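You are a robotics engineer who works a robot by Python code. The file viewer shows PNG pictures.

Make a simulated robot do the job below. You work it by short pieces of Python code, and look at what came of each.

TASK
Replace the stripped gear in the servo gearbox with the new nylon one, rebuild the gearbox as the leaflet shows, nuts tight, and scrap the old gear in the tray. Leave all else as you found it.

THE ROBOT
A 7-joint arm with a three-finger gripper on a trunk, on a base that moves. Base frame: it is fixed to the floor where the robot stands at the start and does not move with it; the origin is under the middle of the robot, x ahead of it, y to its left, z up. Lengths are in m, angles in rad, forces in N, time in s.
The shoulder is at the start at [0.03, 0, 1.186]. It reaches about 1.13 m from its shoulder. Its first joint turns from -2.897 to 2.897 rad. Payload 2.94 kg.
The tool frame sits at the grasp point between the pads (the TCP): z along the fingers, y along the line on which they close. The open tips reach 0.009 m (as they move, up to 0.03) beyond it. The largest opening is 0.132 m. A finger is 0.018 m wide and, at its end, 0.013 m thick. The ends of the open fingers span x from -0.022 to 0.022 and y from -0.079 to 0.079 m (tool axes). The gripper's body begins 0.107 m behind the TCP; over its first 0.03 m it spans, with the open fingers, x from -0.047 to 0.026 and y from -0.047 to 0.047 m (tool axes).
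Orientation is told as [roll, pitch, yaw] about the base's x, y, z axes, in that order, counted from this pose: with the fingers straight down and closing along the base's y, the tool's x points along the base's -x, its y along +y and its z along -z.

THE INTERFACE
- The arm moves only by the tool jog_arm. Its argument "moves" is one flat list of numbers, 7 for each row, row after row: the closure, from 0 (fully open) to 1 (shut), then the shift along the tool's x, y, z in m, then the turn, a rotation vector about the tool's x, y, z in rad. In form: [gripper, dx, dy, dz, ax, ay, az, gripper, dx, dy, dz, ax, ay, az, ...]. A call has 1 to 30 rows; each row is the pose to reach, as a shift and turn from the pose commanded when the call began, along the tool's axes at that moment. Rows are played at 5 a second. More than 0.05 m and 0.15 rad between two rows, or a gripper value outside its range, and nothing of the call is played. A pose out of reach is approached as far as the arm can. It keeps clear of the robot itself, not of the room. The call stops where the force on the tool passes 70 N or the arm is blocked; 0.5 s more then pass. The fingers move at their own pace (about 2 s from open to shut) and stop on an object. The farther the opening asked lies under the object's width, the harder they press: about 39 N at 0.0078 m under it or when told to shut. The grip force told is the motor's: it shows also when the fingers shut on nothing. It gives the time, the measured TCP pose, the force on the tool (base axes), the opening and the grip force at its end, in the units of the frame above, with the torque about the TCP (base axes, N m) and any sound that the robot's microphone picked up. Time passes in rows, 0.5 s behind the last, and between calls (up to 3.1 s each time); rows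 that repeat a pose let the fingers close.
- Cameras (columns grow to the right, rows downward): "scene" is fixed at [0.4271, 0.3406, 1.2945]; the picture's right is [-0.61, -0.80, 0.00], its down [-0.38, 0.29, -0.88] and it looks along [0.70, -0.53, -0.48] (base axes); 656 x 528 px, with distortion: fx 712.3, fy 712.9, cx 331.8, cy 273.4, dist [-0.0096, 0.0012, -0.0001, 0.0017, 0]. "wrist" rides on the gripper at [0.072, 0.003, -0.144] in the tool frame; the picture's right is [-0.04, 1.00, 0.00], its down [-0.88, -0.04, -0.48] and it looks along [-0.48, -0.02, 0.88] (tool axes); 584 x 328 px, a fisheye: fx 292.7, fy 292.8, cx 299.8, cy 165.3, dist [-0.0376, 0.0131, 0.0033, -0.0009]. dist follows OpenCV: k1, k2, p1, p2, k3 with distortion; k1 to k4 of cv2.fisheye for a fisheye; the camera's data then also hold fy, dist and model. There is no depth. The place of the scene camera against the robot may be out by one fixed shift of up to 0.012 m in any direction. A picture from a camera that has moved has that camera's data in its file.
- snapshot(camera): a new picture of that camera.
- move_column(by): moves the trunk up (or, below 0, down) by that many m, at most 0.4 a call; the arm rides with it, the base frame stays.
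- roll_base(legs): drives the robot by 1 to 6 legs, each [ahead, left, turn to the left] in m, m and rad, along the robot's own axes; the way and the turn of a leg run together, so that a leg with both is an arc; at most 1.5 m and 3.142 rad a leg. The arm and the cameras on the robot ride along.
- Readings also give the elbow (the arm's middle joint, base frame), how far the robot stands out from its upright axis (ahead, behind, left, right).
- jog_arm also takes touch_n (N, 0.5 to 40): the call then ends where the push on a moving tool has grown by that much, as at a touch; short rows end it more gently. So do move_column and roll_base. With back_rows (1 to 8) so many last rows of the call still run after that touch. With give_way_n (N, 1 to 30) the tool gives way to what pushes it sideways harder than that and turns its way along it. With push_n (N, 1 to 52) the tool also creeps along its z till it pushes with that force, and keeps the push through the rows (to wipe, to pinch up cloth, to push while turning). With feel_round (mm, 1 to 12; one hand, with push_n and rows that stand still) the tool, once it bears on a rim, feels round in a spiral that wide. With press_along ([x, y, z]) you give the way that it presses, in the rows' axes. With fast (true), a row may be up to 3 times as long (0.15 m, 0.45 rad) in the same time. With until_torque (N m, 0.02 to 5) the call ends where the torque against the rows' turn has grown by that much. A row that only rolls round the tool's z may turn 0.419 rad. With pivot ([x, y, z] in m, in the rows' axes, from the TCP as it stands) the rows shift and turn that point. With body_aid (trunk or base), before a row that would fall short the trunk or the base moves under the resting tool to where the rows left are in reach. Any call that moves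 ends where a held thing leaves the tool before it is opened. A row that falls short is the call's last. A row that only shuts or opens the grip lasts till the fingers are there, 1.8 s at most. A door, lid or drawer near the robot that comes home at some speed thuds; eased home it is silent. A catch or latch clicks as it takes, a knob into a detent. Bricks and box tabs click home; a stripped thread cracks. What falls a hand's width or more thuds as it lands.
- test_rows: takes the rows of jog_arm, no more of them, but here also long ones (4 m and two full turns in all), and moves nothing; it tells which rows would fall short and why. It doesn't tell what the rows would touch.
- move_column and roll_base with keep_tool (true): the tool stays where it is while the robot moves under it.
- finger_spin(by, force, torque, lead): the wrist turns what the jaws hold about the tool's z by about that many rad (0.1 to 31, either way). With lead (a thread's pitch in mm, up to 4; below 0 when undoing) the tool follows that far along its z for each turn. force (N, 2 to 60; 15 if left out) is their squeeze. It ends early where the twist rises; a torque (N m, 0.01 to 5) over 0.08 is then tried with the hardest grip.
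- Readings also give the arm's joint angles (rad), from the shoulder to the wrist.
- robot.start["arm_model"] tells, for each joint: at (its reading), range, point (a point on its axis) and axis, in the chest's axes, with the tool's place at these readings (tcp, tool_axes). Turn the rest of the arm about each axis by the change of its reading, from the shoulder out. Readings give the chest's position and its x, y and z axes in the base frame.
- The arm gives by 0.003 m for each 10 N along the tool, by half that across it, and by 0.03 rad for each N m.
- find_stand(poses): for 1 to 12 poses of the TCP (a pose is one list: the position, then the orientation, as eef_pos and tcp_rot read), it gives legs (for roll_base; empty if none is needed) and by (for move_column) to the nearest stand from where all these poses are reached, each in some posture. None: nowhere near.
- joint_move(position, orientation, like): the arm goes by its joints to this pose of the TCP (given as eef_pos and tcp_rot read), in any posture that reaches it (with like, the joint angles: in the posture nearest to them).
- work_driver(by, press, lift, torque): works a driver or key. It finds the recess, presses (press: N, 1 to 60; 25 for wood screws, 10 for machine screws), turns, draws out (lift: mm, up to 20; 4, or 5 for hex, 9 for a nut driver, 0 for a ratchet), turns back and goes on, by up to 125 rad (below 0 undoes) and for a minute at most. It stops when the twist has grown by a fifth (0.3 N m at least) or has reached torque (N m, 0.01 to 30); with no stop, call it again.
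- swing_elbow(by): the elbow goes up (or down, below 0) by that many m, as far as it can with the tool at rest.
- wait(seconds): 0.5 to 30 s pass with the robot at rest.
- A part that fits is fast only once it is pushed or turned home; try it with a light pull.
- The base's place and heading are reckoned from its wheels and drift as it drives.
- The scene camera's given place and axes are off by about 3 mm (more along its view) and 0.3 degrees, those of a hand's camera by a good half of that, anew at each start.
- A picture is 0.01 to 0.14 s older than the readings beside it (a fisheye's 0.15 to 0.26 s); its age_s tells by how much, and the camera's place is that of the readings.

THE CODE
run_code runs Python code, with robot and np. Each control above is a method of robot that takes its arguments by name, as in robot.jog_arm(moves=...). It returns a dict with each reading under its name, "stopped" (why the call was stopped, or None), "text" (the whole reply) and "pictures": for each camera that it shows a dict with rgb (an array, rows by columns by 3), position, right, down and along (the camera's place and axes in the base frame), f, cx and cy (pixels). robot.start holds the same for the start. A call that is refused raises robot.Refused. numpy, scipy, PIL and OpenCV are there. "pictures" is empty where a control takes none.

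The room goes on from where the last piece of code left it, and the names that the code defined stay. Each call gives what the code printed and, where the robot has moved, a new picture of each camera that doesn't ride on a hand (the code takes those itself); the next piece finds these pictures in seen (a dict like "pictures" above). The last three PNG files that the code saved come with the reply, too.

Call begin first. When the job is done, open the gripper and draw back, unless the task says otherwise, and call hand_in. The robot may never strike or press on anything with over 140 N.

Request:
begin()

```text
The code runs in /workdir/runs/start0.
t: 0.0
eef_pos: [0.3847, -0.243, 1.0123]
tcp_rot: [-0.001, 0.002, 0.0]
force: [-0.2, -0.4, 0.2]
ft_torque: [0.0, -0.01, -0.07]
opening: 0.132
finger_force: 0.1
joint angles: [0.602, -0.007, 0.515, 1.981, 0.002, 0.649, -0.604]
elbow: [0.1471, -0.0825, 1.5838]
trunk travel left (down, up): [-0.25, 0.29]
robot x, y, heading: [0.0016, -0.0012, -0.002]
stands out: [0.452, 0.27, 0.275, 0.331]
chest position: [0.0032, -0.0004, 1.1849]
chest axes: [[1.0, 0.0, -0.0029], [0.0, 1.0, 0.0007], [0.0029, -0.0007, 1.0]]
at 0 s; pictures: scene
```

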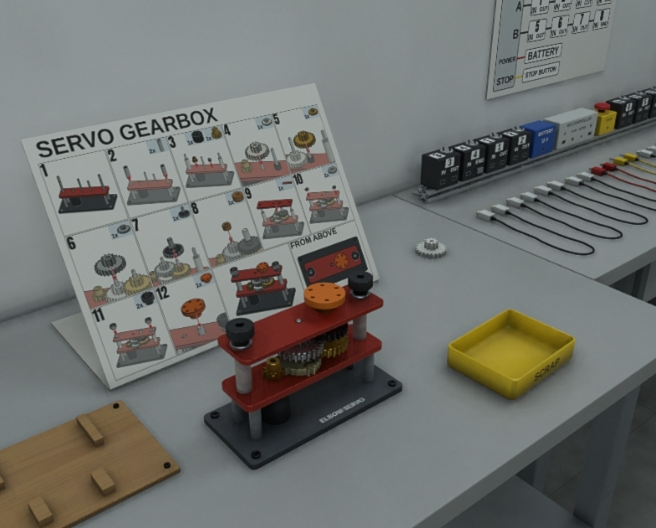

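```python
import numpy as np, cv2
from PIL import Image
print(robot.start.keys())
print(robot.start['arm_model'])
s=robot.snapshot(camera='scene'); w=robot.snapshot(camera='wrist')
print(s['text']); print(w['text'])
for k,v in w['pictures']['wrist'].items():
    if k!='rgb': print(k,v)
for k,v in s['pictures']['scene'].items():
    if k!='rgb': print(k,v)
im=Image.fromarray(s['pictures']['scene']['rgb'])
im.crop((10,70,400,400)).resize((1560,1320),Image.LANCZOS).save('a.png')
im.crop((190,250,420,480)).resize((1150,1150),Image.LANCZOS).save('b.png')
Image.fromarray(w['pictures']['wrist']['rgb']).resize((1168,656),Image.LANCZOS).save('c.png')
```

```text
dict_keys(['stopped', 'text', 't', 'eef_pos', 'tcp_rot', 'force', 'ft_torque', 'opening', 'finger_force', 'joint angles', 'elbow', 'trunk travel left (down, up)', 'robot x, y, heading', 'stands out', 'chest position', 'chest axes', 'pictures', 'arm_model'])
{'at': [0.60214, -0.00663, 0.51505, 1.98165, 0.00157, 0.64996, -0.60353], 'range': [[-2.86234, 2.86234], [-1.46608, 2.05949], [-0.45379, 1.65806], [0.03491, 2.56563], [-2.86234, 2.86234], [-2.00713, 2.00713], [-3.00197, 3.00197]], 'point': [[0.027, 0.0007, -0.1768], [0.0265, 0.0008, 0.0012], [0.0247, 0.0018, 0.2247], [0.1438, -0.0803, 0.4002], [0.2373, -0.1445, 0.3207], [0.3782, -0.241, 0.098], [0.3785, -0.2411, 0.028]], 'axis': [[0.0029, -0.0007, -1.0], [0.5664, 0.8241, 0.0011], [0.5664, 0.8241, 0.0011], [0.5664, 0.8241, 0.0011], [0.5021, -0.3441, -0.7934], [0.5675, 0.8234, 0.0021], [0.0049, -0.0008, -1.0]], 'slides': [False, False, False, False, False, False, False], 'tcp': [0.3795, -0.2413, -0.17], 'tool_axes': [[-1.0, 0.0, -0.0049], [0.0, 1.0, -0.0008], [0.0049, -0.0008, -1.0]]}
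taken
taken
position [ 0.3115 -0.2414  1.1546]
right [4.340e-02 9.991e-01 2.000e-04]
down [ 0.8798 -0.0383  0.4739]
along [ 0.4734 -0.0204 -0.8806]
f 292.7
cx 299.8
cy 165.3
fy 292.8
dist [-0.0376  0.0131  0.0033 -0.0009]
model fisheye
age_s 0.202
position [0.4271 0.3406 1.2945]
right [-0.6064 -0.7952  0.    ]
down [-0.378   0.2882 -0.8798]
along [ 0.6996 -0.5335 -0.4753]
f 712.3
cx 331.8
cy 273.4
fy 712.9
dist [-0.0096  0.0012 -0.0001  0.0017  0.    ]
model radial
age_s 0.093
at 0 s; pictures: a.png, b.png, c.png
```

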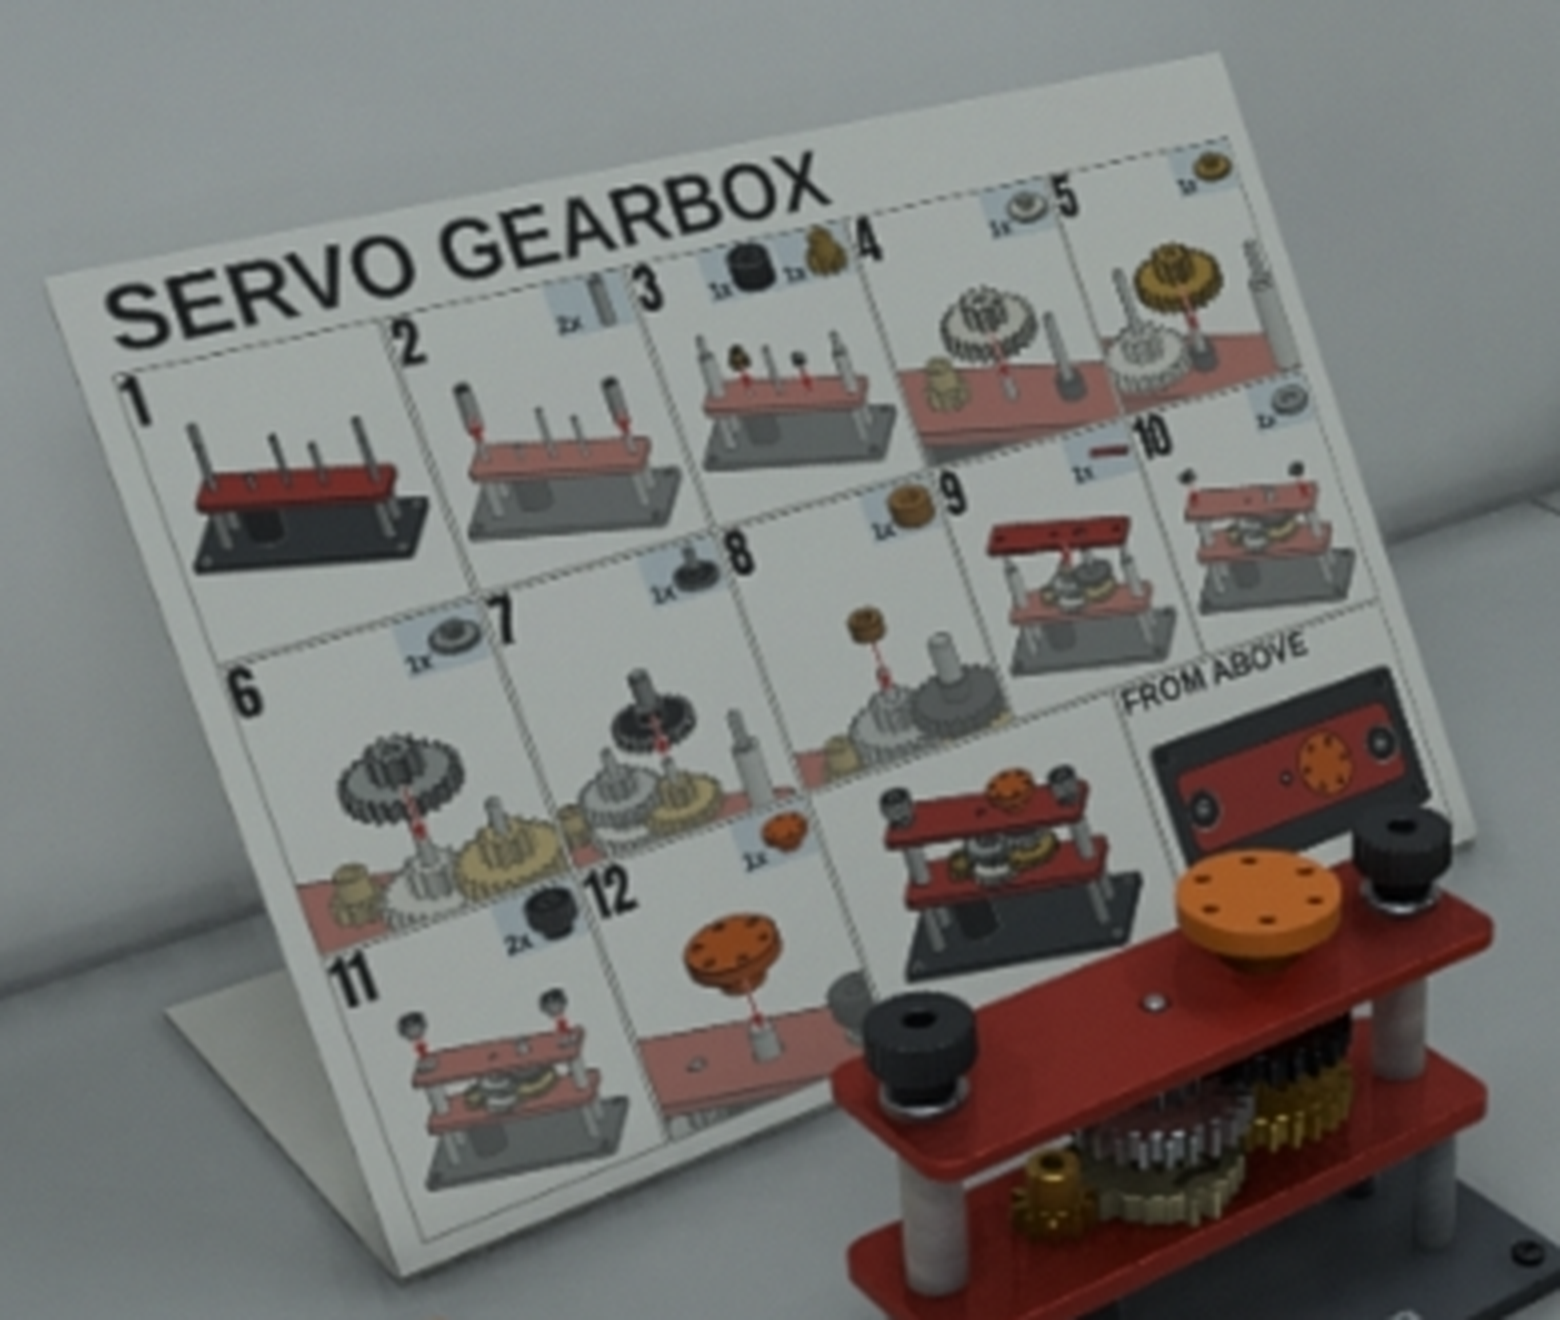

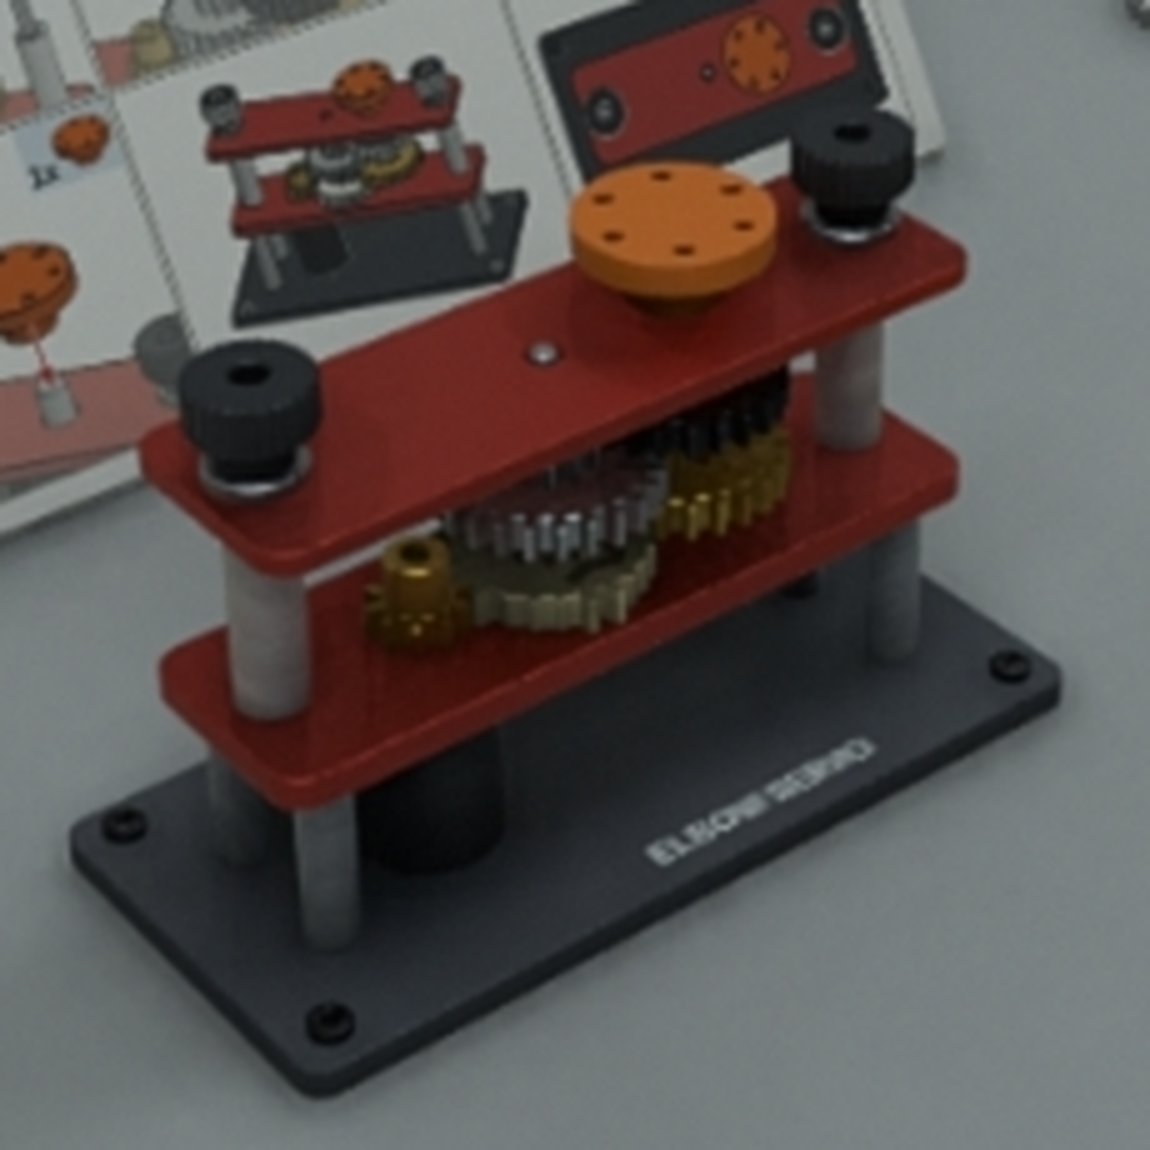

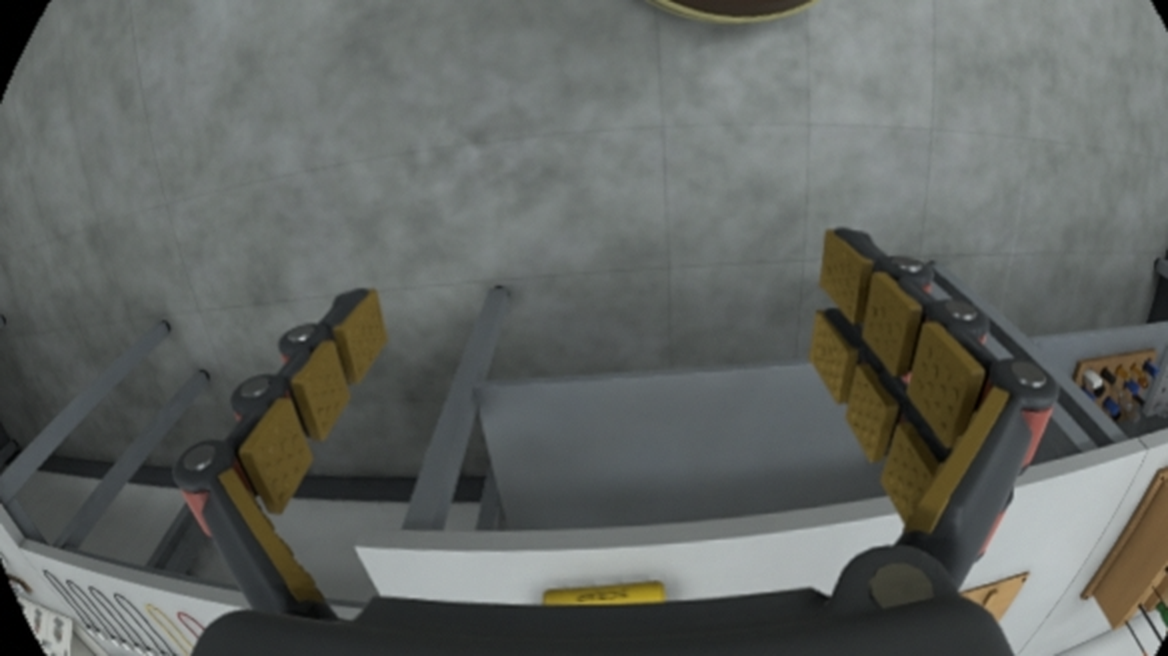

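```python
from scipy.spatial.transform import Rotation as Rot
R0=np.diag([-1.,1.,-1.])
def rpy2R(r): return Rot.from_euler('xyz',r).as_matrix()@R0
def R2rpy(R): return Rot.from_matrix(R@R0.T).as_euler('xyz')
def Kof(p): return np.array([[p['f'],0,p['cx']],[0,p.get('fy',p['f']),p['cy']],[0,0,1.]])
def Rc(p):
    M=np.array([p['right'],p['down'],p['along']],float).T
    u,_,vt=np.linalg.svd(M); return u@vt
def ray(p,uv):
    pts=np.array(uv,float).reshape(-1,1,2)
    if p['model']=='fisheye': n=cv2.fisheye.undistortPoints(pts,Kof(p),np.array(p['dist'],float))
    else: n=cv2.undistortPoints(pts,Kof(p),np.array(p['dist'],float))
    n=n.reshape(-1,2); d=np.c_[n,np.ones(len(n))]@Rc(p).T
    d/=np.linalg.norm(d,axis=1)[:,None]
    return d[0] if np.ndim(uv)==1 else d
def proj(p,X):
    Xc=(np.array(X,float).reshape(-1,3)-np.array(p['position']))@Rc(p)
    if p['model']=='fisheye':
        r=np.hypot(Xc[:,0],Xc[:,1]); th=np.arctan2(r,Xc[:,2]); k=p['dist']
        td=th*(1+k[0]*th**2+k[1]*th**4+k[2]*th**6+k[3]*th**8); sc=td/np.maximum(r,1e-12)
        uv=np.c_[p['f']*Xc[:,0]*sc+p['cx'],p['fy']*Xc[:,1]*sc+p['cy']]
    else:
        uv=cv2.projectPoints(Xc.reshape(-1,1,3),np.zeros(3),np.zeros(3),Kof(p),np.array(p['dist'],float))[0].reshape(-1,2)
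    return uv[0] if np.ndim(X)==1 else uv
def onz(p,uv,z):
    d=ray(p,uv); o=np.array(p['position'])
    return o+d*((z-o[2])/d[...,2])[...,None]
def tri(obs):
    A=np.zeros((3,3));b=np.zeros(3)
    for p,uv in obs:
        d=ray(p,uv);M=np.eye(3)-np.outer(d,d);A+=M;b+=M@np.array(p['position'])
    X=np.linalg.solve(A,b)
    return X,[np.round(proj(p,X)-np.array(uv),1).tolist() for p,uv in obs]
S0=s['pictures']['scene'];W0=w['pictures']['wrist']
print(tri([(S0,(548,371)),(W0,(302,299))]))
for z in (0.85,0.88,0.9):
    print(z,[np.round(onz(S0,uv,z),3) for uv in [(205,421),(254,469),(403,388),(431,249),(512,385),(112,389),(380,283),(181,470),(120,402),(410,527),(655,378)]])
```

```text
(array([ 0.80461841, -0.25885362,  0.80678326]), [[0.3, 1.7], [-0.3, 0.9]])
0.85 [array([0.92 , 0.116, 0.85 ]), array([0.838, 0.113, 0.85 ]), array([ 0.844, -0.068,  0.85 ]), array([ 1.054, -0.312,  0.85 ]), array([ 0.78 , -0.159,  0.85 ]), array([1.021, 0.168, 0.85 ]), array([ 1.023, -0.192,  0.85 ]), array([0.875, 0.164, 0.85 ]), array([0.996, 0.169, 0.85 ]), array([0.708, 0.049, 0.85 ]), array([ 0.698, -0.286,  0.85 ])]
0.88 [array([0.887, 0.131, 0.88 ]), array([0.81 , 0.128, 0.88 ]), array([ 0.816, -0.04 ,  0.88 ]), array([ 1.012, -0.268,  0.88 ]), array([ 0.756, -0.126,  0.88 ]), array([0.981, 0.179, 0.88 ]), array([ 0.983, -0.156,  0.88 ]), array([0.845, 0.176, 0.88 ]), array([0.958, 0.181, 0.88 ]), array([0.689, 0.068, 0.88 ]), array([ 0.68 , -0.244,  0.88 ])]
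0.9 [array([0.865, 0.142, 0.9  ]), array([0.791, 0.139, 0.9  ]), array([ 0.797, -0.022,  0.9  ]), array([ 0.984, -0.239,  0.9  ]), array([ 0.741, -0.103,  0.9  ]), array([0.954, 0.187, 0.9  ]), array([ 0.956, -0.132,  0.9  ]), array([0.825, 0.184, 0.9  ]), array([0.932, 0.189, 0.9  ]), array([0.676, 0.081, 0.9  ]), array([ 0.668, -0.215,  0.9  ])]
at 0 s; pictures: none, as the robot has not moved
```

```python
z=0.785
for nm,uv in [('base1',(205,421)),('base2',(254,469)),('base3',(403,388)),('gear',(431,249)),('tray',(512,370)),('leafL',(112,389)),('leafR',(380,283)),('wood',(181,470)),('wood',(120,402)),('edge',(410,527)),('edge',(655,378))]:
    print(nm,np.round(onz(S0,uv,z),3))
print(robot.find_stand(poses=[[0.95,0.0,1.05,0,0,0],[1.14,-0.40,0.8,0,0,0],[0.87,-0.27,0.85,0,0,0],[0.82,0.1,0.8,0,0,0]])['text'])
print(robot.find_stand(poses=[[0.95,0.0,1.05,0,0,0],[0.95,0.0,0.85,0,0,1.57],[0.95,0.0,0.85,0,0,-1.57]])['text'])
```

```text
base1 [0.992 0.084 0.785]
base2 [0.898 0.08  0.785]
base3 [ 0.905 -0.127  0.785]
gear [ 1.146 -0.408  0.785]
tray [ 0.851 -0.255  0.785]
leafL [1.108 0.142 0.785]
leafR [ 1.111 -0.27   0.785]
wood [0.94  0.138 0.785]
wood [1.079 0.144 0.785]
edge [0.749 0.006 0.785]
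edge [ 0.738 -0.377  0.785]
legs: [[0.45, -0.225, 0.0]]
by: 0.0
legs: [[0.3, 0.0, 0.0]]
by: 0.0
at 0 s; pictures: scene
```

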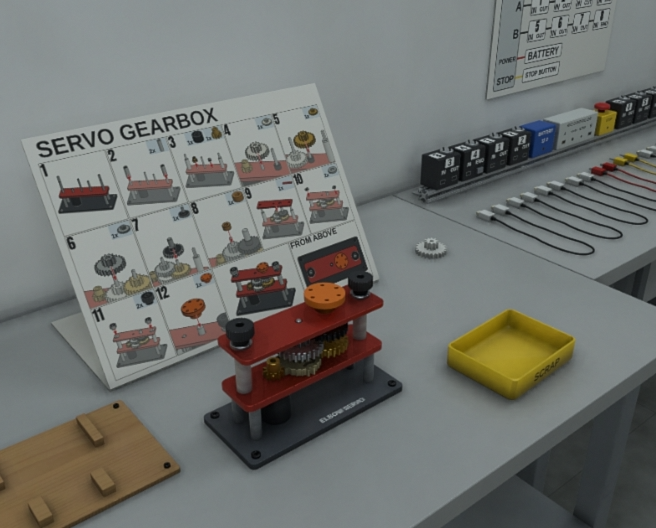

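```python
ST={'g':0.0}
def upd(r):
    if 'eef_pos' in r:
        ST['p']=np.array(r['eef_pos'],float);ST['R']=rpy2R(r['tcp_rot']);ST['r']=r
    return r
def brief(r):
    print('t',r.get('t'),'pos',r.get('eef_pos'),'rot',r.get('tcp_rot'),'F',r.get('force'),'T',r.get('ft_torque'),'open',r.get('opening'),'ff',r.get('finger_force'),'STOP',r.get('stopped'))
r=robot.jog_arm(moves=[0,0,0,-0.04,0,0,0, 0,0,0,-0.08,0,0,0]);upd(r);print(r['text'])
r=robot.roll_base(legs=[[0.43,-0.17,0]]);upd(r);print(r['text'])
w=robot.snapshot(camera='wrist')['pictures']['wrist']
Image.fromarray(w['rgb']).resize((1168,656),Image.LANCZOS).save('c.png')
```

```text
t: 1.6
eef_pos: [0.3849, -0.2444, 1.0944]
tcp_rot: [0.001, 0.002, 0.0]
force: [0.2, -0.9, 0.2]
ft_torque: [-0.01, -0.01, 0.02]
opening: 0.132
finger_force: 0.0
joint angles: [0.607, -0.091, 0.422, 1.967, 0.002, 0.843, -0.607]
elbow: [0.1028, -0.052, 1.6054]
joints allow a turn about the tool's z of: [3.491, -2.269]
trunk travel left (down, up): [-0.25, 0.29]
robot x, y, heading: [0.0016, -0.0012, -0.002]
stands out: [0.451, 0.27, 0.276, 0.333]
chest position: [0.0028, -0.0002, 1.1849]
chest axes: [[1.0, 0.0, -0.0026], [0.0, 1.0, 0.0005], [0.0026, -0.0005, 1.0]]
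t: 5.4
eef_pos: [0.8172, -0.409, 1.0946]
tcp_rot: [-0.001, 0.002, -0.002]
force: [0.0, -0.7, 0.0]
ft_torque: [-0.03, 0.0, -0.01]
opening: 0.132
finger_force: 0.1
joint angles: [0.607, -0.093, 0.422, 1.967, 0.002, 0.845, -0.607]
elbow: [0.5398, -0.2138, 1.6067]
trunk travel left (down, up): [-0.25, 0.29]
robot x, y, heading: [0.4362, -0.1611, 0.001]
stands out: [0.45, 0.288, 0.276, 0.333]
chest position: [0.4364, -0.1651, 1.1858]
chest axes: [[1.0, -0.0021, -0.0022], [0.0021, 1.0, 0.0003], [0.0022, -0.0003, 1.0]]
at 5 s; pictures: scene, c.png
```

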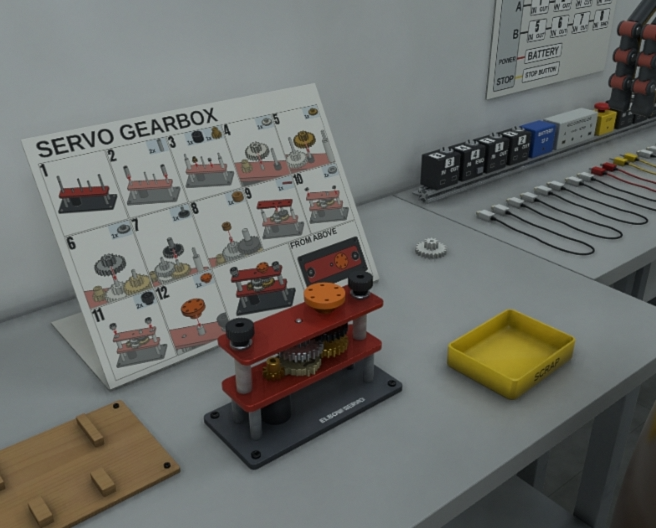

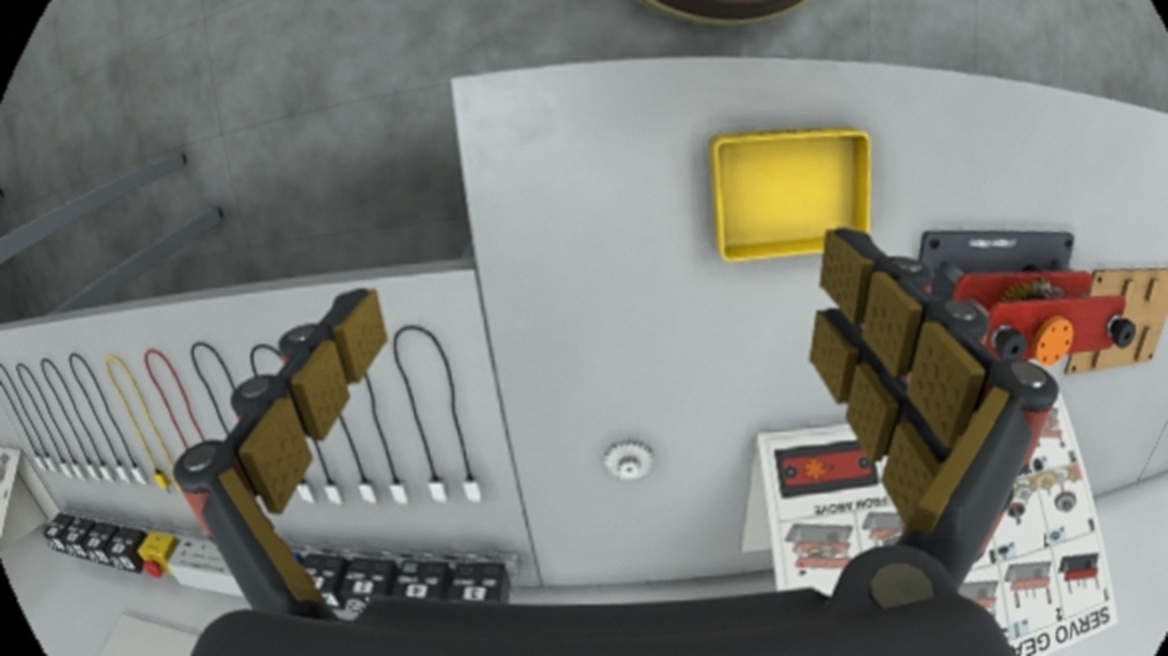

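```python
def rows_to(p,R,g,step=0.03,astep=0.12,p0=None,Rr=None):
    p0=ST['p'] if p0 is None else p0; Rr=ST['R'] if Rr is None else Rr
    d=Rr.T@(np.array(p,float)-p0); a=Rot.from_matrix(Rr.T@R).as_rotvec()
    n=int(max(1,np.ceil(np.linalg.norm(d)/step),np.ceil(np.linalg.norm(a)/astep)))
    return [[g,*(d*k/n),*(a*k/n)] for k in range(1,n+1)]
def jog(rows,**kw):
    r=robot.jog_arm(moves=[float(x) for row in rows for x in row],**kw);upd(r);ST['g']=rows[-1][0]
    for ln in r['text'].split('\n'):
        k=ln.split(':')[0]
        if k not in ('t','eef_pos','tcp_rot','force','ft_torque','opening','finger_force','joint angles','elbow','trunk travel left (down, up)','robot x, y, heading','stands out','chest position','chest axes',"joints allow a turn about the tool's z of"): print('  >>',ln)
    return r
def Ry(yaw=0,pitch=0,roll=0): return rpy2R([roll,pitch,yaw])
def goto(p,R=None,g=None,step=0.03,hold=1,astep=0.12,quiet=False,**kw):
    R=ST['R'] if R is None else R; g=ST['g'] if g is None else g
    while True:
        rows=rows_to(p,R,g,step,astep)
        if len(rows)+hold>30:
            r=jog(rows[:25],**kw)
            if r['stopped']: break
            continue
        r=jog(rows+[rows[-1]]*hold,**kw);break
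    if not quiet: brief(r)
    return r
PICS={}
def wsnap(name=None):
    p=robot.snapshot(camera='wrist')['pictures']['wrist']
    p['tcp']=ST['p'].copy();p['Rt']=ST['R'].copy()
    if name: PICS[name]=p
    return p
def ssnap(name=None):
    p=robot.snapshot(camera='scene')['pictures']['scene']
    if name: PICS[name]=p
    return p
def show(p,fn,box=None,sc=2,grid=0,marks=None,rot=False,gamma=1.0):
    im=p['rgb']
    if box is None: box=(0,0,im.shape[1],im.shape[0])
    x0,y0,x1,y1=[int(v) for v in box]
    x0=max(x0,0);y0=max(y0,0);x1=min(x1,im.shape[1]);y1=min(y1,im.shape[0])
    c=im[y0:y1,x0:x1]
    if gamma!=1: c=(255*(c/255.)**gamma).astype(np.uint8)
    c=cv2.resize(c,None,fx=sc,fy=sc,interpolation=cv2.INTER_CUBIC)
    T=lambda u,v:(int(round((u-x0+0.5)*sc-0.5)),int(round((v-y0+0.5)*sc-0.5)))
    if grid:
        for u in range((x0//grid+1)*grid,x1,grid):
            a=T(u,y0)[0];cv2.line(c,(a,0),(a,8),(0,255,255),1);cv2.putText(c,str(u),(a-12,20),0,0.4,(0,255,255),1)
        for v in range((y0//grid+1)*grid,y1,grid):
            a=T(x0,v)[1];cv2.line(c,(0,a),(8,a),(0,255,255),1);cv2.putText(c,str(v),(10,a+4),0,0.4,(0,255,255),1)
    if marks is not None:
        for u,v in np.array(marks).reshape(-1,2): cv2.circle(c,T(u,v),1,(0,255,0),-1)
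    if rot: c=c[::-1,::-1]
    if fn: Image.fromarray(np.ascontiguousarray(c)).save(fn)
    return c
goto([0.90,-0.03,1.08],Ry(0))
show(wsnap('v1'),'a.png')
goto([0.92,-0.03,1.00],Ry(0))
show(wsnap('v2'),'b.png')
```

```text
t 9.2 pos [0.9017, -0.0286, 1.0816] rot [-0.001, 0.002, -0.002] F [-0.7, 0.7, -0.8] T [-0.01, -0.01, -0.01] open 0.132 ff 0.0 STOP None
t 10.5 pos [0.9198, -0.0315, 0.9987] rot [-0.001, 0.002, -0.002] F [0.0, 1.0, 0.2] T [0.02, -0.01, 0.07] open 0.132 ff 0.0 STOP None
at 10 s; pictures: scene, a.png, b.png
```

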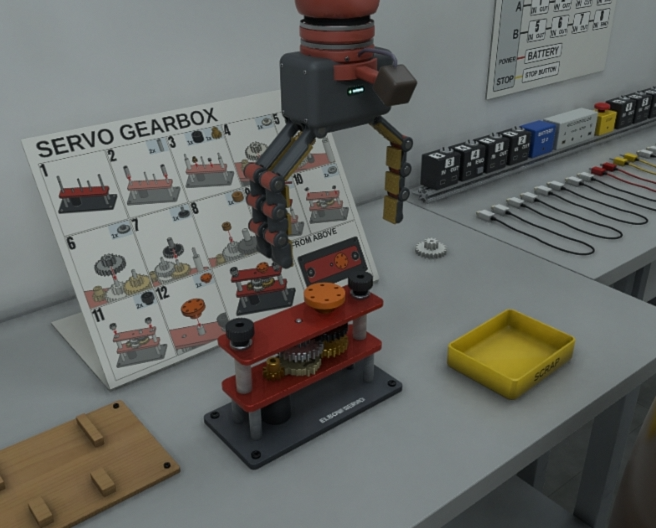

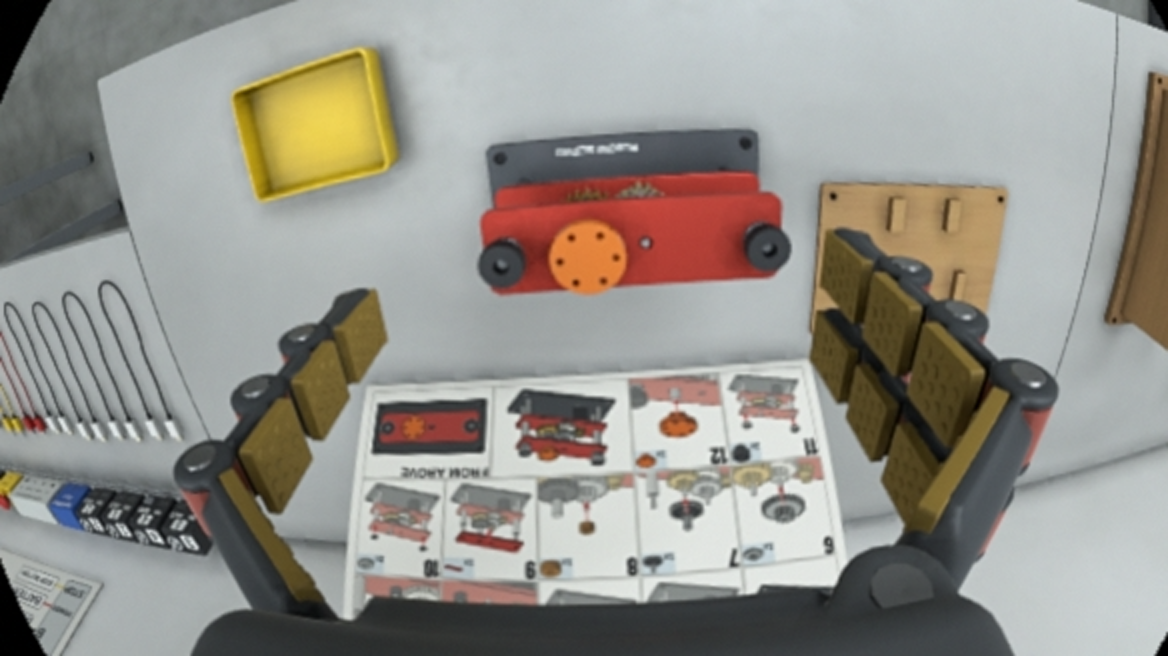

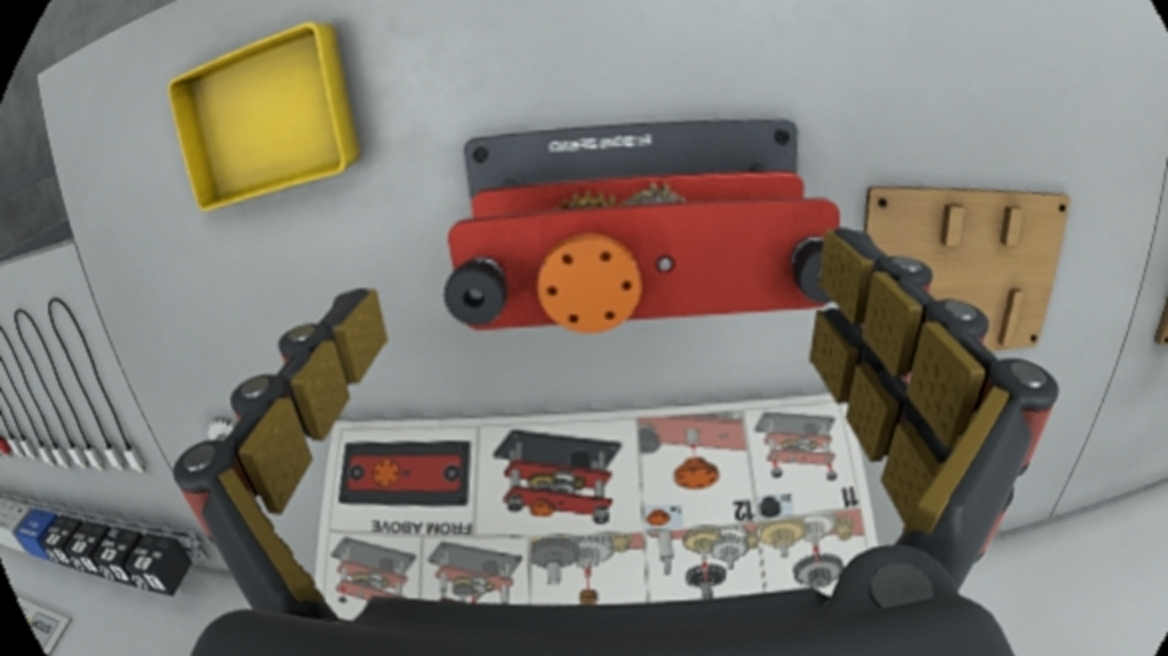

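```python
v1,v2=PICS['v1'],PICS['v2']
h=lambda x,y:((x+0.5)/2-0.5,(y+0.5)/2-0.5)
F={'nutR':[(v1,h(501,264)),(v2,h(475,296)),(S0,(360.2,276))],
'nutL':[(v1,h(768,247)),(S0,(239.5,324.5))],
'pin':[(v1,h(646,242)),(v2,h(665,264)),(S0,(298.3,320.2))],
'horn':[(v1,h(587.5,259)),(v2,h(589.5,287.5)),(S0,(324.4,292.2))],
'scrFR':[(v1,h(499,158)),(v2,h(480,154)),(S0,(391.5,382.5))],
'scrFL':[(v1,h(745,143)),(v2,h(781,137)),(S0,(255.5,454))],
'woodscr':[(v1,h(833,197)),(v2,h(882,203)),(S0,(167,465))],
'leafL':[(v1,h(810,361)),(S0,(111,389))],
'leafR':[(v1,h(365,386)),(v2,h(332,421)),(S0,(379,283))]}
for k,o in F.items():
    X,e=tri(o);print(k,np.round(X,4),e, np.round(tri(o[:2])[0],4))
goto([0.92,0.26,1.02],Ry(0))
show(wsnap('v3'),'a.png')
```

```text
nutR [ 0.942  -0.0862  0.9307] [[0.3, -2.0], [-3.6, 0.3], [-3.0, -0.3]] [ 0.9649 -0.097   0.8786]
nutL [0.9409 0.061  0.9267] [[-0.4, -0.4], [-0.6, -0.3]] [0.9409 0.061  0.9267]
pin [ 0.9419 -0.006   0.9063] [[-0.0, -1.9], [-1.9, 0.5], [-2.2, -0.8]] [ 0.9483 -0.0039  0.8918]
horn [ 0.9424 -0.0391  0.9275] [[0.1, -2.4], [-2.9, 0.7], [-2.8, -0.7]] [ 0.9661 -0.0404  0.8731]
scrFR [ 0.9071 -0.1056  0.8016] [[0.0, -1.6], [-2.6, 0.2], [-3.5, -0.0]] [ 0.9213 -0.1185  0.7308]
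scrFL [0.9028 0.0764 0.8004] [[-0.1, -1.4], [-1.3, 0.1], [-2.3, -0.9]] [0.899  0.0697 0.8279]
woodscr [0.9448 0.1521 0.7975] [[-0.1, -1.5], [-0.9, 0.5], [-1.9, -1.1]] [0.9426 0.1478 0.8083]
leafL [1.0978 0.148  0.7954] [[-0.8, -1.1], [-1.8, -1.2]] [1.0978 0.148  0.7954]
leafR [ 1.1164 -0.2691  0.7823] [[-0.0, -1.0], [-1.4, 0.4], [-1.9, 0.2]] [ 1.1402 -0.2878  0.7492]
t 13.2 pos [0.9202, 0.2609, 1.0226] rot [0.002, -0.002, 0.002] F [0.4, 0.7, 0.5] T [0.02, -0.02, -0.05] open 0.132 ff 0.0 STOP None
at 13 s; pictures: scene, a.png
```

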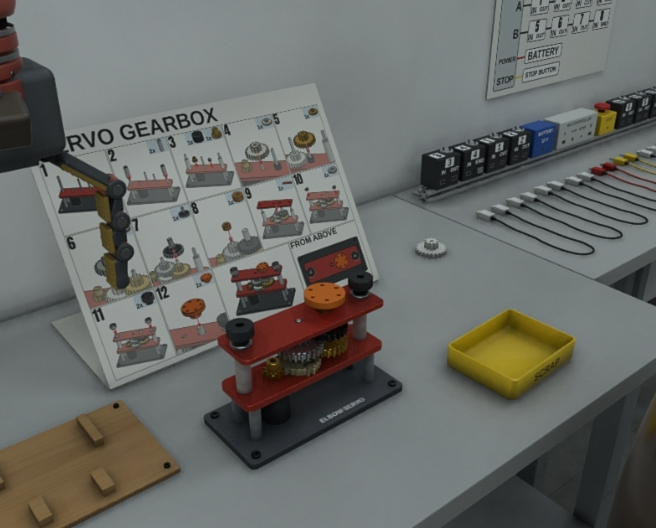

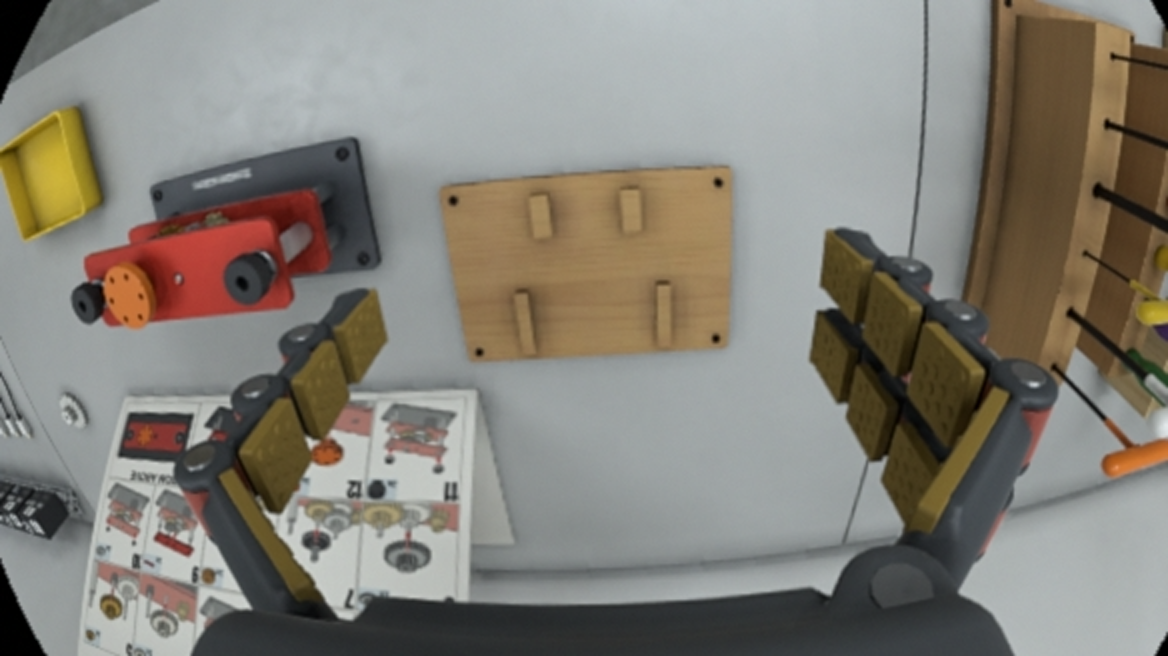

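```python
def shift(a,b,box):
    x0,y0,x1,y1=box
    A=cv2.cvtColor(a['rgb'],cv2.COLOR_RGB2GRAY)[y0:y1,x0:x1].astype(np.float32);B=cv2.cvtColor(b['rgb'],cv2.COLOR_RGB2GRAY)[y0:y1,x0:x1].astype(np.float32)
    M=np.eye(2,3,dtype=np.float32)
    cc,M=cv2.findTransformECC(A,B,M,cv2.MOTION_TRANSLATION,(3,100,1e-6),None,1)
    return np.round(M[:,2],2)
ref=PICS['v3'];box=(215,75,375,190)
print(ref['position'],ref['along'],ref['right'])
for i in range(2):
    r=upd(robot.wait(seconds=1));brief(r);p=wsnap();print(p['position'],p['along'],p['right'],shift(ref,p,box),r['joint angles'])
for d in [(0.02,0,0),(-0.02,0,0),(0,0.02,0),(0,-0.02,0),(0,0,0.02),(0,0,-0.02)]:
    r=jog([[0,*d,0,0,0],[0,*d,0,0,0],[0,*d,0,0,0],[0,0,0,0,0,0,0],[0,0,0,0,0,0,0]]);brief(r)
    p=wsnap();print(d,p['position'],p['along'],shift(ref,p,box),np.round(proj(p,[1.0,0.25,0.8])-proj(ref,[1.0,0.25,0.8]),2),r['joint angles'])
```

```text
[0.8473 0.2631 1.1653] [ 0.4754 -0.0143 -0.8796] [0.0383 0.9992 0.0044]
t 14.2 pos [0.921, 0.2615, 1.0209] rot [0.002, -0.002, 0.004] F [-0.6, 0.7, -0.7] T [-0.03, 0.01, -0.05] open 0.132 ff 0.1 STOP None
[0.8467 0.2637 1.1624] [ 0.4773 -0.0146 -0.8786] [0.0384 0.9992 0.0043] [-0.26  0.02] [-0.75, 0.382, 0.398, 1.477, 0.002, 0.876, 0.744]
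t 15.2 pos [0.9209, 0.2614, 1.0209] rot [0.002, -0.002, 0.004] F [-0.7, 0.2, 0.0] T [0.02, 0.03, 0.0] open 0.132 ff 0.1 STOP None
[0.8467 0.2636 1.1625] [ 0.4774 -0.0145 -0.8786] [0.0384 0.9992 0.0043] [-0.25  0.01] [-0.75, 0.382, 0.398, 1.477, 0.002, 0.876, 0.744]
t 16.5 pos [0.9206, 0.2611, 1.0218] rot [0.002, -0.002, 0.004] F [-0.6, -0.3, 0.3] T [0.0, -0.02, 0.04] open 0.132 ff 0.1 STOP None
(0.02, 0, 0) [0.8468 0.2609 1.1655] [ 0.4762 -0.0148 -0.8793] [0.84 0.31] [ 1.78 -0.03] [-0.749, 0.379, 0.401, 1.48, 0.002, 0.874, 0.742]
t 18.0 pos [0.9207, 0.2595, 1.0204] rot [0.002, -0.002, 0.004] F [0.7, -0.8, 0.4] T [0.0, -0.02, -0.03] open 0.132 ff 0.0 STOP None
(-0.02, 0, 0) [0.8481 0.2618 1.1641] [ 0.4773 -0.016  -0.8786] [ 0.5  -0.16] [ 1.42 -0.91] [-0.749, 0.379, 0.403, 1.477, 0.002, 0.873, 0.742]
t 19.4 pos [0.9217, 0.2608, 1.0205] rot [0.002, -0.002, 0.004] F [0.0, 0.2, 1.0] T [-0.01, 0.01, -0.01] open 0.132 ff 0.1 STOP None
(0, 0.02, 0) [0.8475 0.2615 1.1639] [ 0.4766 -0.0149 -0.879 ] [ 0.1  -0.26] [ 1.34 -0.18] [-0.749, 0.38, 0.403, 1.475, 0.002, 0.876, 0.74]
t 20.8 pos [0.9206, 0.2594, 1.0211] rot [0.002, -0.002, 0.002] F [-0.3, 0.7, 0.8] T [-0.01, 0.0, -0.04] open 0.132 ff 0.1 STOP None
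(0, -0.02, 0) [0.8474 0.2621 1.1644] [ 0.4764 -0.0138 -0.8791] [0.83 0.22] [ 0.54 -0.16] [-0.749, 0.377, 0.405, 1.477, 0.002, 0.876, 0.742]
t 22.3 pos [0.9223, 0.2611, 1.0208] rot [0.002, -0.002, 0.004] F [0.2, 0.1, -0.1] T [-0.01, -0.02, 0.0] open 0.132 ff 0.0 STOP None
(0, 0, 0.02) [0.8473 0.263  1.1643] [ 0.4755 -0.0163 -0.8796] [ 0.01 -0.15] [0.65 0.23] [-0.749, 0.38, 0.405, 1.471, 0.002, 0.876, 0.742]
t 23.8 pos [0.9197, 0.2606, 1.0204] rot [0.002, -0.002, 0.004] F [0.3, -0.1, -0.7] T [0.04, 0.01, 0.0] open 0.132 ff 0.1 STOP None
(0, 0, -0.02) [0.8478 0.2615 1.1642] [ 0.4768 -0.0172 -0.8788] [0.48 0.4 ] [ 2.04 -0.58] [-0.749, 0.377, 0.407, 1.475, 0.002, 0.874, 0.742]
at 24 s; pictures: scene
```

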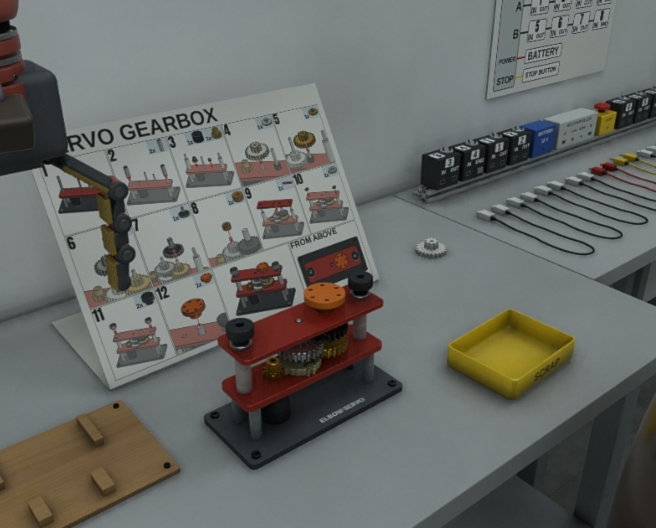

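```python
ST['cp']=np.array([0.9209,0.2608,1.0208]);ST['cR']=rpy2R([0.002,-0.002,0.0035])
def resync():
    ST['cp']=ST['p'].copy();ST['cR']=ST['R'].copy()
_skip=('t','eef_pos','tcp_rot','force','ft_torque','opening','finger_force','joint angles','elbow','trunk travel left (down, up)','robot x, y, heading','stands out','chest position','chest axes',"joints allow a turn about the tool's z of")
def extra(r):
    for ln in r['text'].split('\n'):
        if ln.split(':')[0] not in _skip: print('  >>',ln)
def jog(rows,gain=0.0,**kw):
    r=robot.jog_arm(moves=[float(x) for row in rows for x in row],**kw);upd(r);ST['g']=rows[-1][0]
    extra(r)
    special=any(k in kw for k in ('push_n','give_way_n','feel_round','pivot'))
    if r['stopped'] or special: resync()
    else:
        l=np.array(rows[-1],float)
        ST['cp']=ST['cp']+ST['cR']@l[1:4];ST['cR']=ST['cR']@Rot.from_rotvec(l[4:7]).as_matrix()
        if gain:
            ST['cp']+=gain*(ST['p']-ST['cp'])
            ST['cR']=Rot.from_rotvec(gain*Rot.from_matrix(ST['R']@ST['cR'].T).as_rotvec()).as_matrix()@ST['cR']
    return r
def brief(r):
    print('t',r.get('t'),'pos',r.get('eef_pos'),'err',np.round((ST['p']-ST['cp'])*1000,1),'rot',r.get('tcp_rot'),'F',r.get('force'),'T',r.get('ft_torque'),'open',r.get('opening'),'ff',r.get('finger_force'),'STOP',r.get('stopped'))
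def goto(p,R=None,g=None,step=0.03,hold=1,astep=0.12,quiet=False,**kw):
    R=ST['cR'] if R is None else R; g=ST['g'] if g is None else g
    while True:
        rows=rows_to(p,R,g,step,astep,ST['cp'],ST['cR'])
        if len(rows)+hold>30:
            r=jog(rows[:25],**kw)
            if r['stopped']: break
            continue
        r=jog(rows+[rows[-1]]*hold,**kw);break
    if not quiet: brief(r)
    return r
def wsnap(name=None):
    p=robot.snapshot(camera='wrist')['pictures']['wrist']
    p['tcp']=ST['p'].copy();p['Rt']=ST['R'].copy();p['cp']=ST['cp'].copy();p['cR']=ST['cR'].copy();p['open']=ST['r']['opening']
    if name: PICS[name]=p
    return p
v3=PICS['v3']
print(tri([(v3,h(128,396)),(PICS['v1'],h(365,386))]))
print(tri([(S0,(316,84)),(PICS['v1'],h(1000,1000))]) if 0 else '')
# leaflet top corners from scene, assuming the same y as the bottom corners
for uv,y in [((22,139),0.146),((316,84),-0.268)]:
    d=ray(S0,uv);o=np.array(S0['position']);print(o+d*(y-o[1])/d[1])
goto([0.95,0.05,1.08],Ry(0))
goto([1.05,0.03,1.02],Ry(0,-0.45))
show(wsnap('l1'),'a.png',sc=2.5,rot=True)
goto([1.05,-0.15,1.02],Ry(0,-0.45))
show(wsnap('l2'),'b.png',sc=2.5,rot=True)
```

```text
(array([ 1.12635006, -0.27764284,  0.76678522]), [[0.1, 0.9], [-0.1, -1.0]])

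[1.26492384 0.146      1.04470097]
[ 1.26300682 -0.268       1.04646778]
t 26.1 pos [0.9484, 0.0502, 1.0799] err [-1.6  0.2 -0.1] rot [0.002, -0.002, 0.004] F [-0.3, 0.4, 0.0] T [0.05, 0.02, 0.01] open 0.132 ff 0.1 STOP None
t 27.6 pos [1.0472, 0.0294, 1.0209] err [-2.8 -0.6  0.9] rot [-0.002, -0.451, 0.005] F [0.0, 0.4, 0.7] T [-0.03, 0.04, -0.01] open 0.132 ff 0.1 STOP None
t 29.3 pos [1.0481, -0.1514, 1.0178] err [-1.9 -1.4 -2.2] rot [0.0, -0.451, 0.003] F [0.3, 0.5, 0.4] T [-0.03, 0.04, 0.02] open 0.132 ff 0.0 STOP None
at 29 s; pictures: scene, a.png, b.png
```

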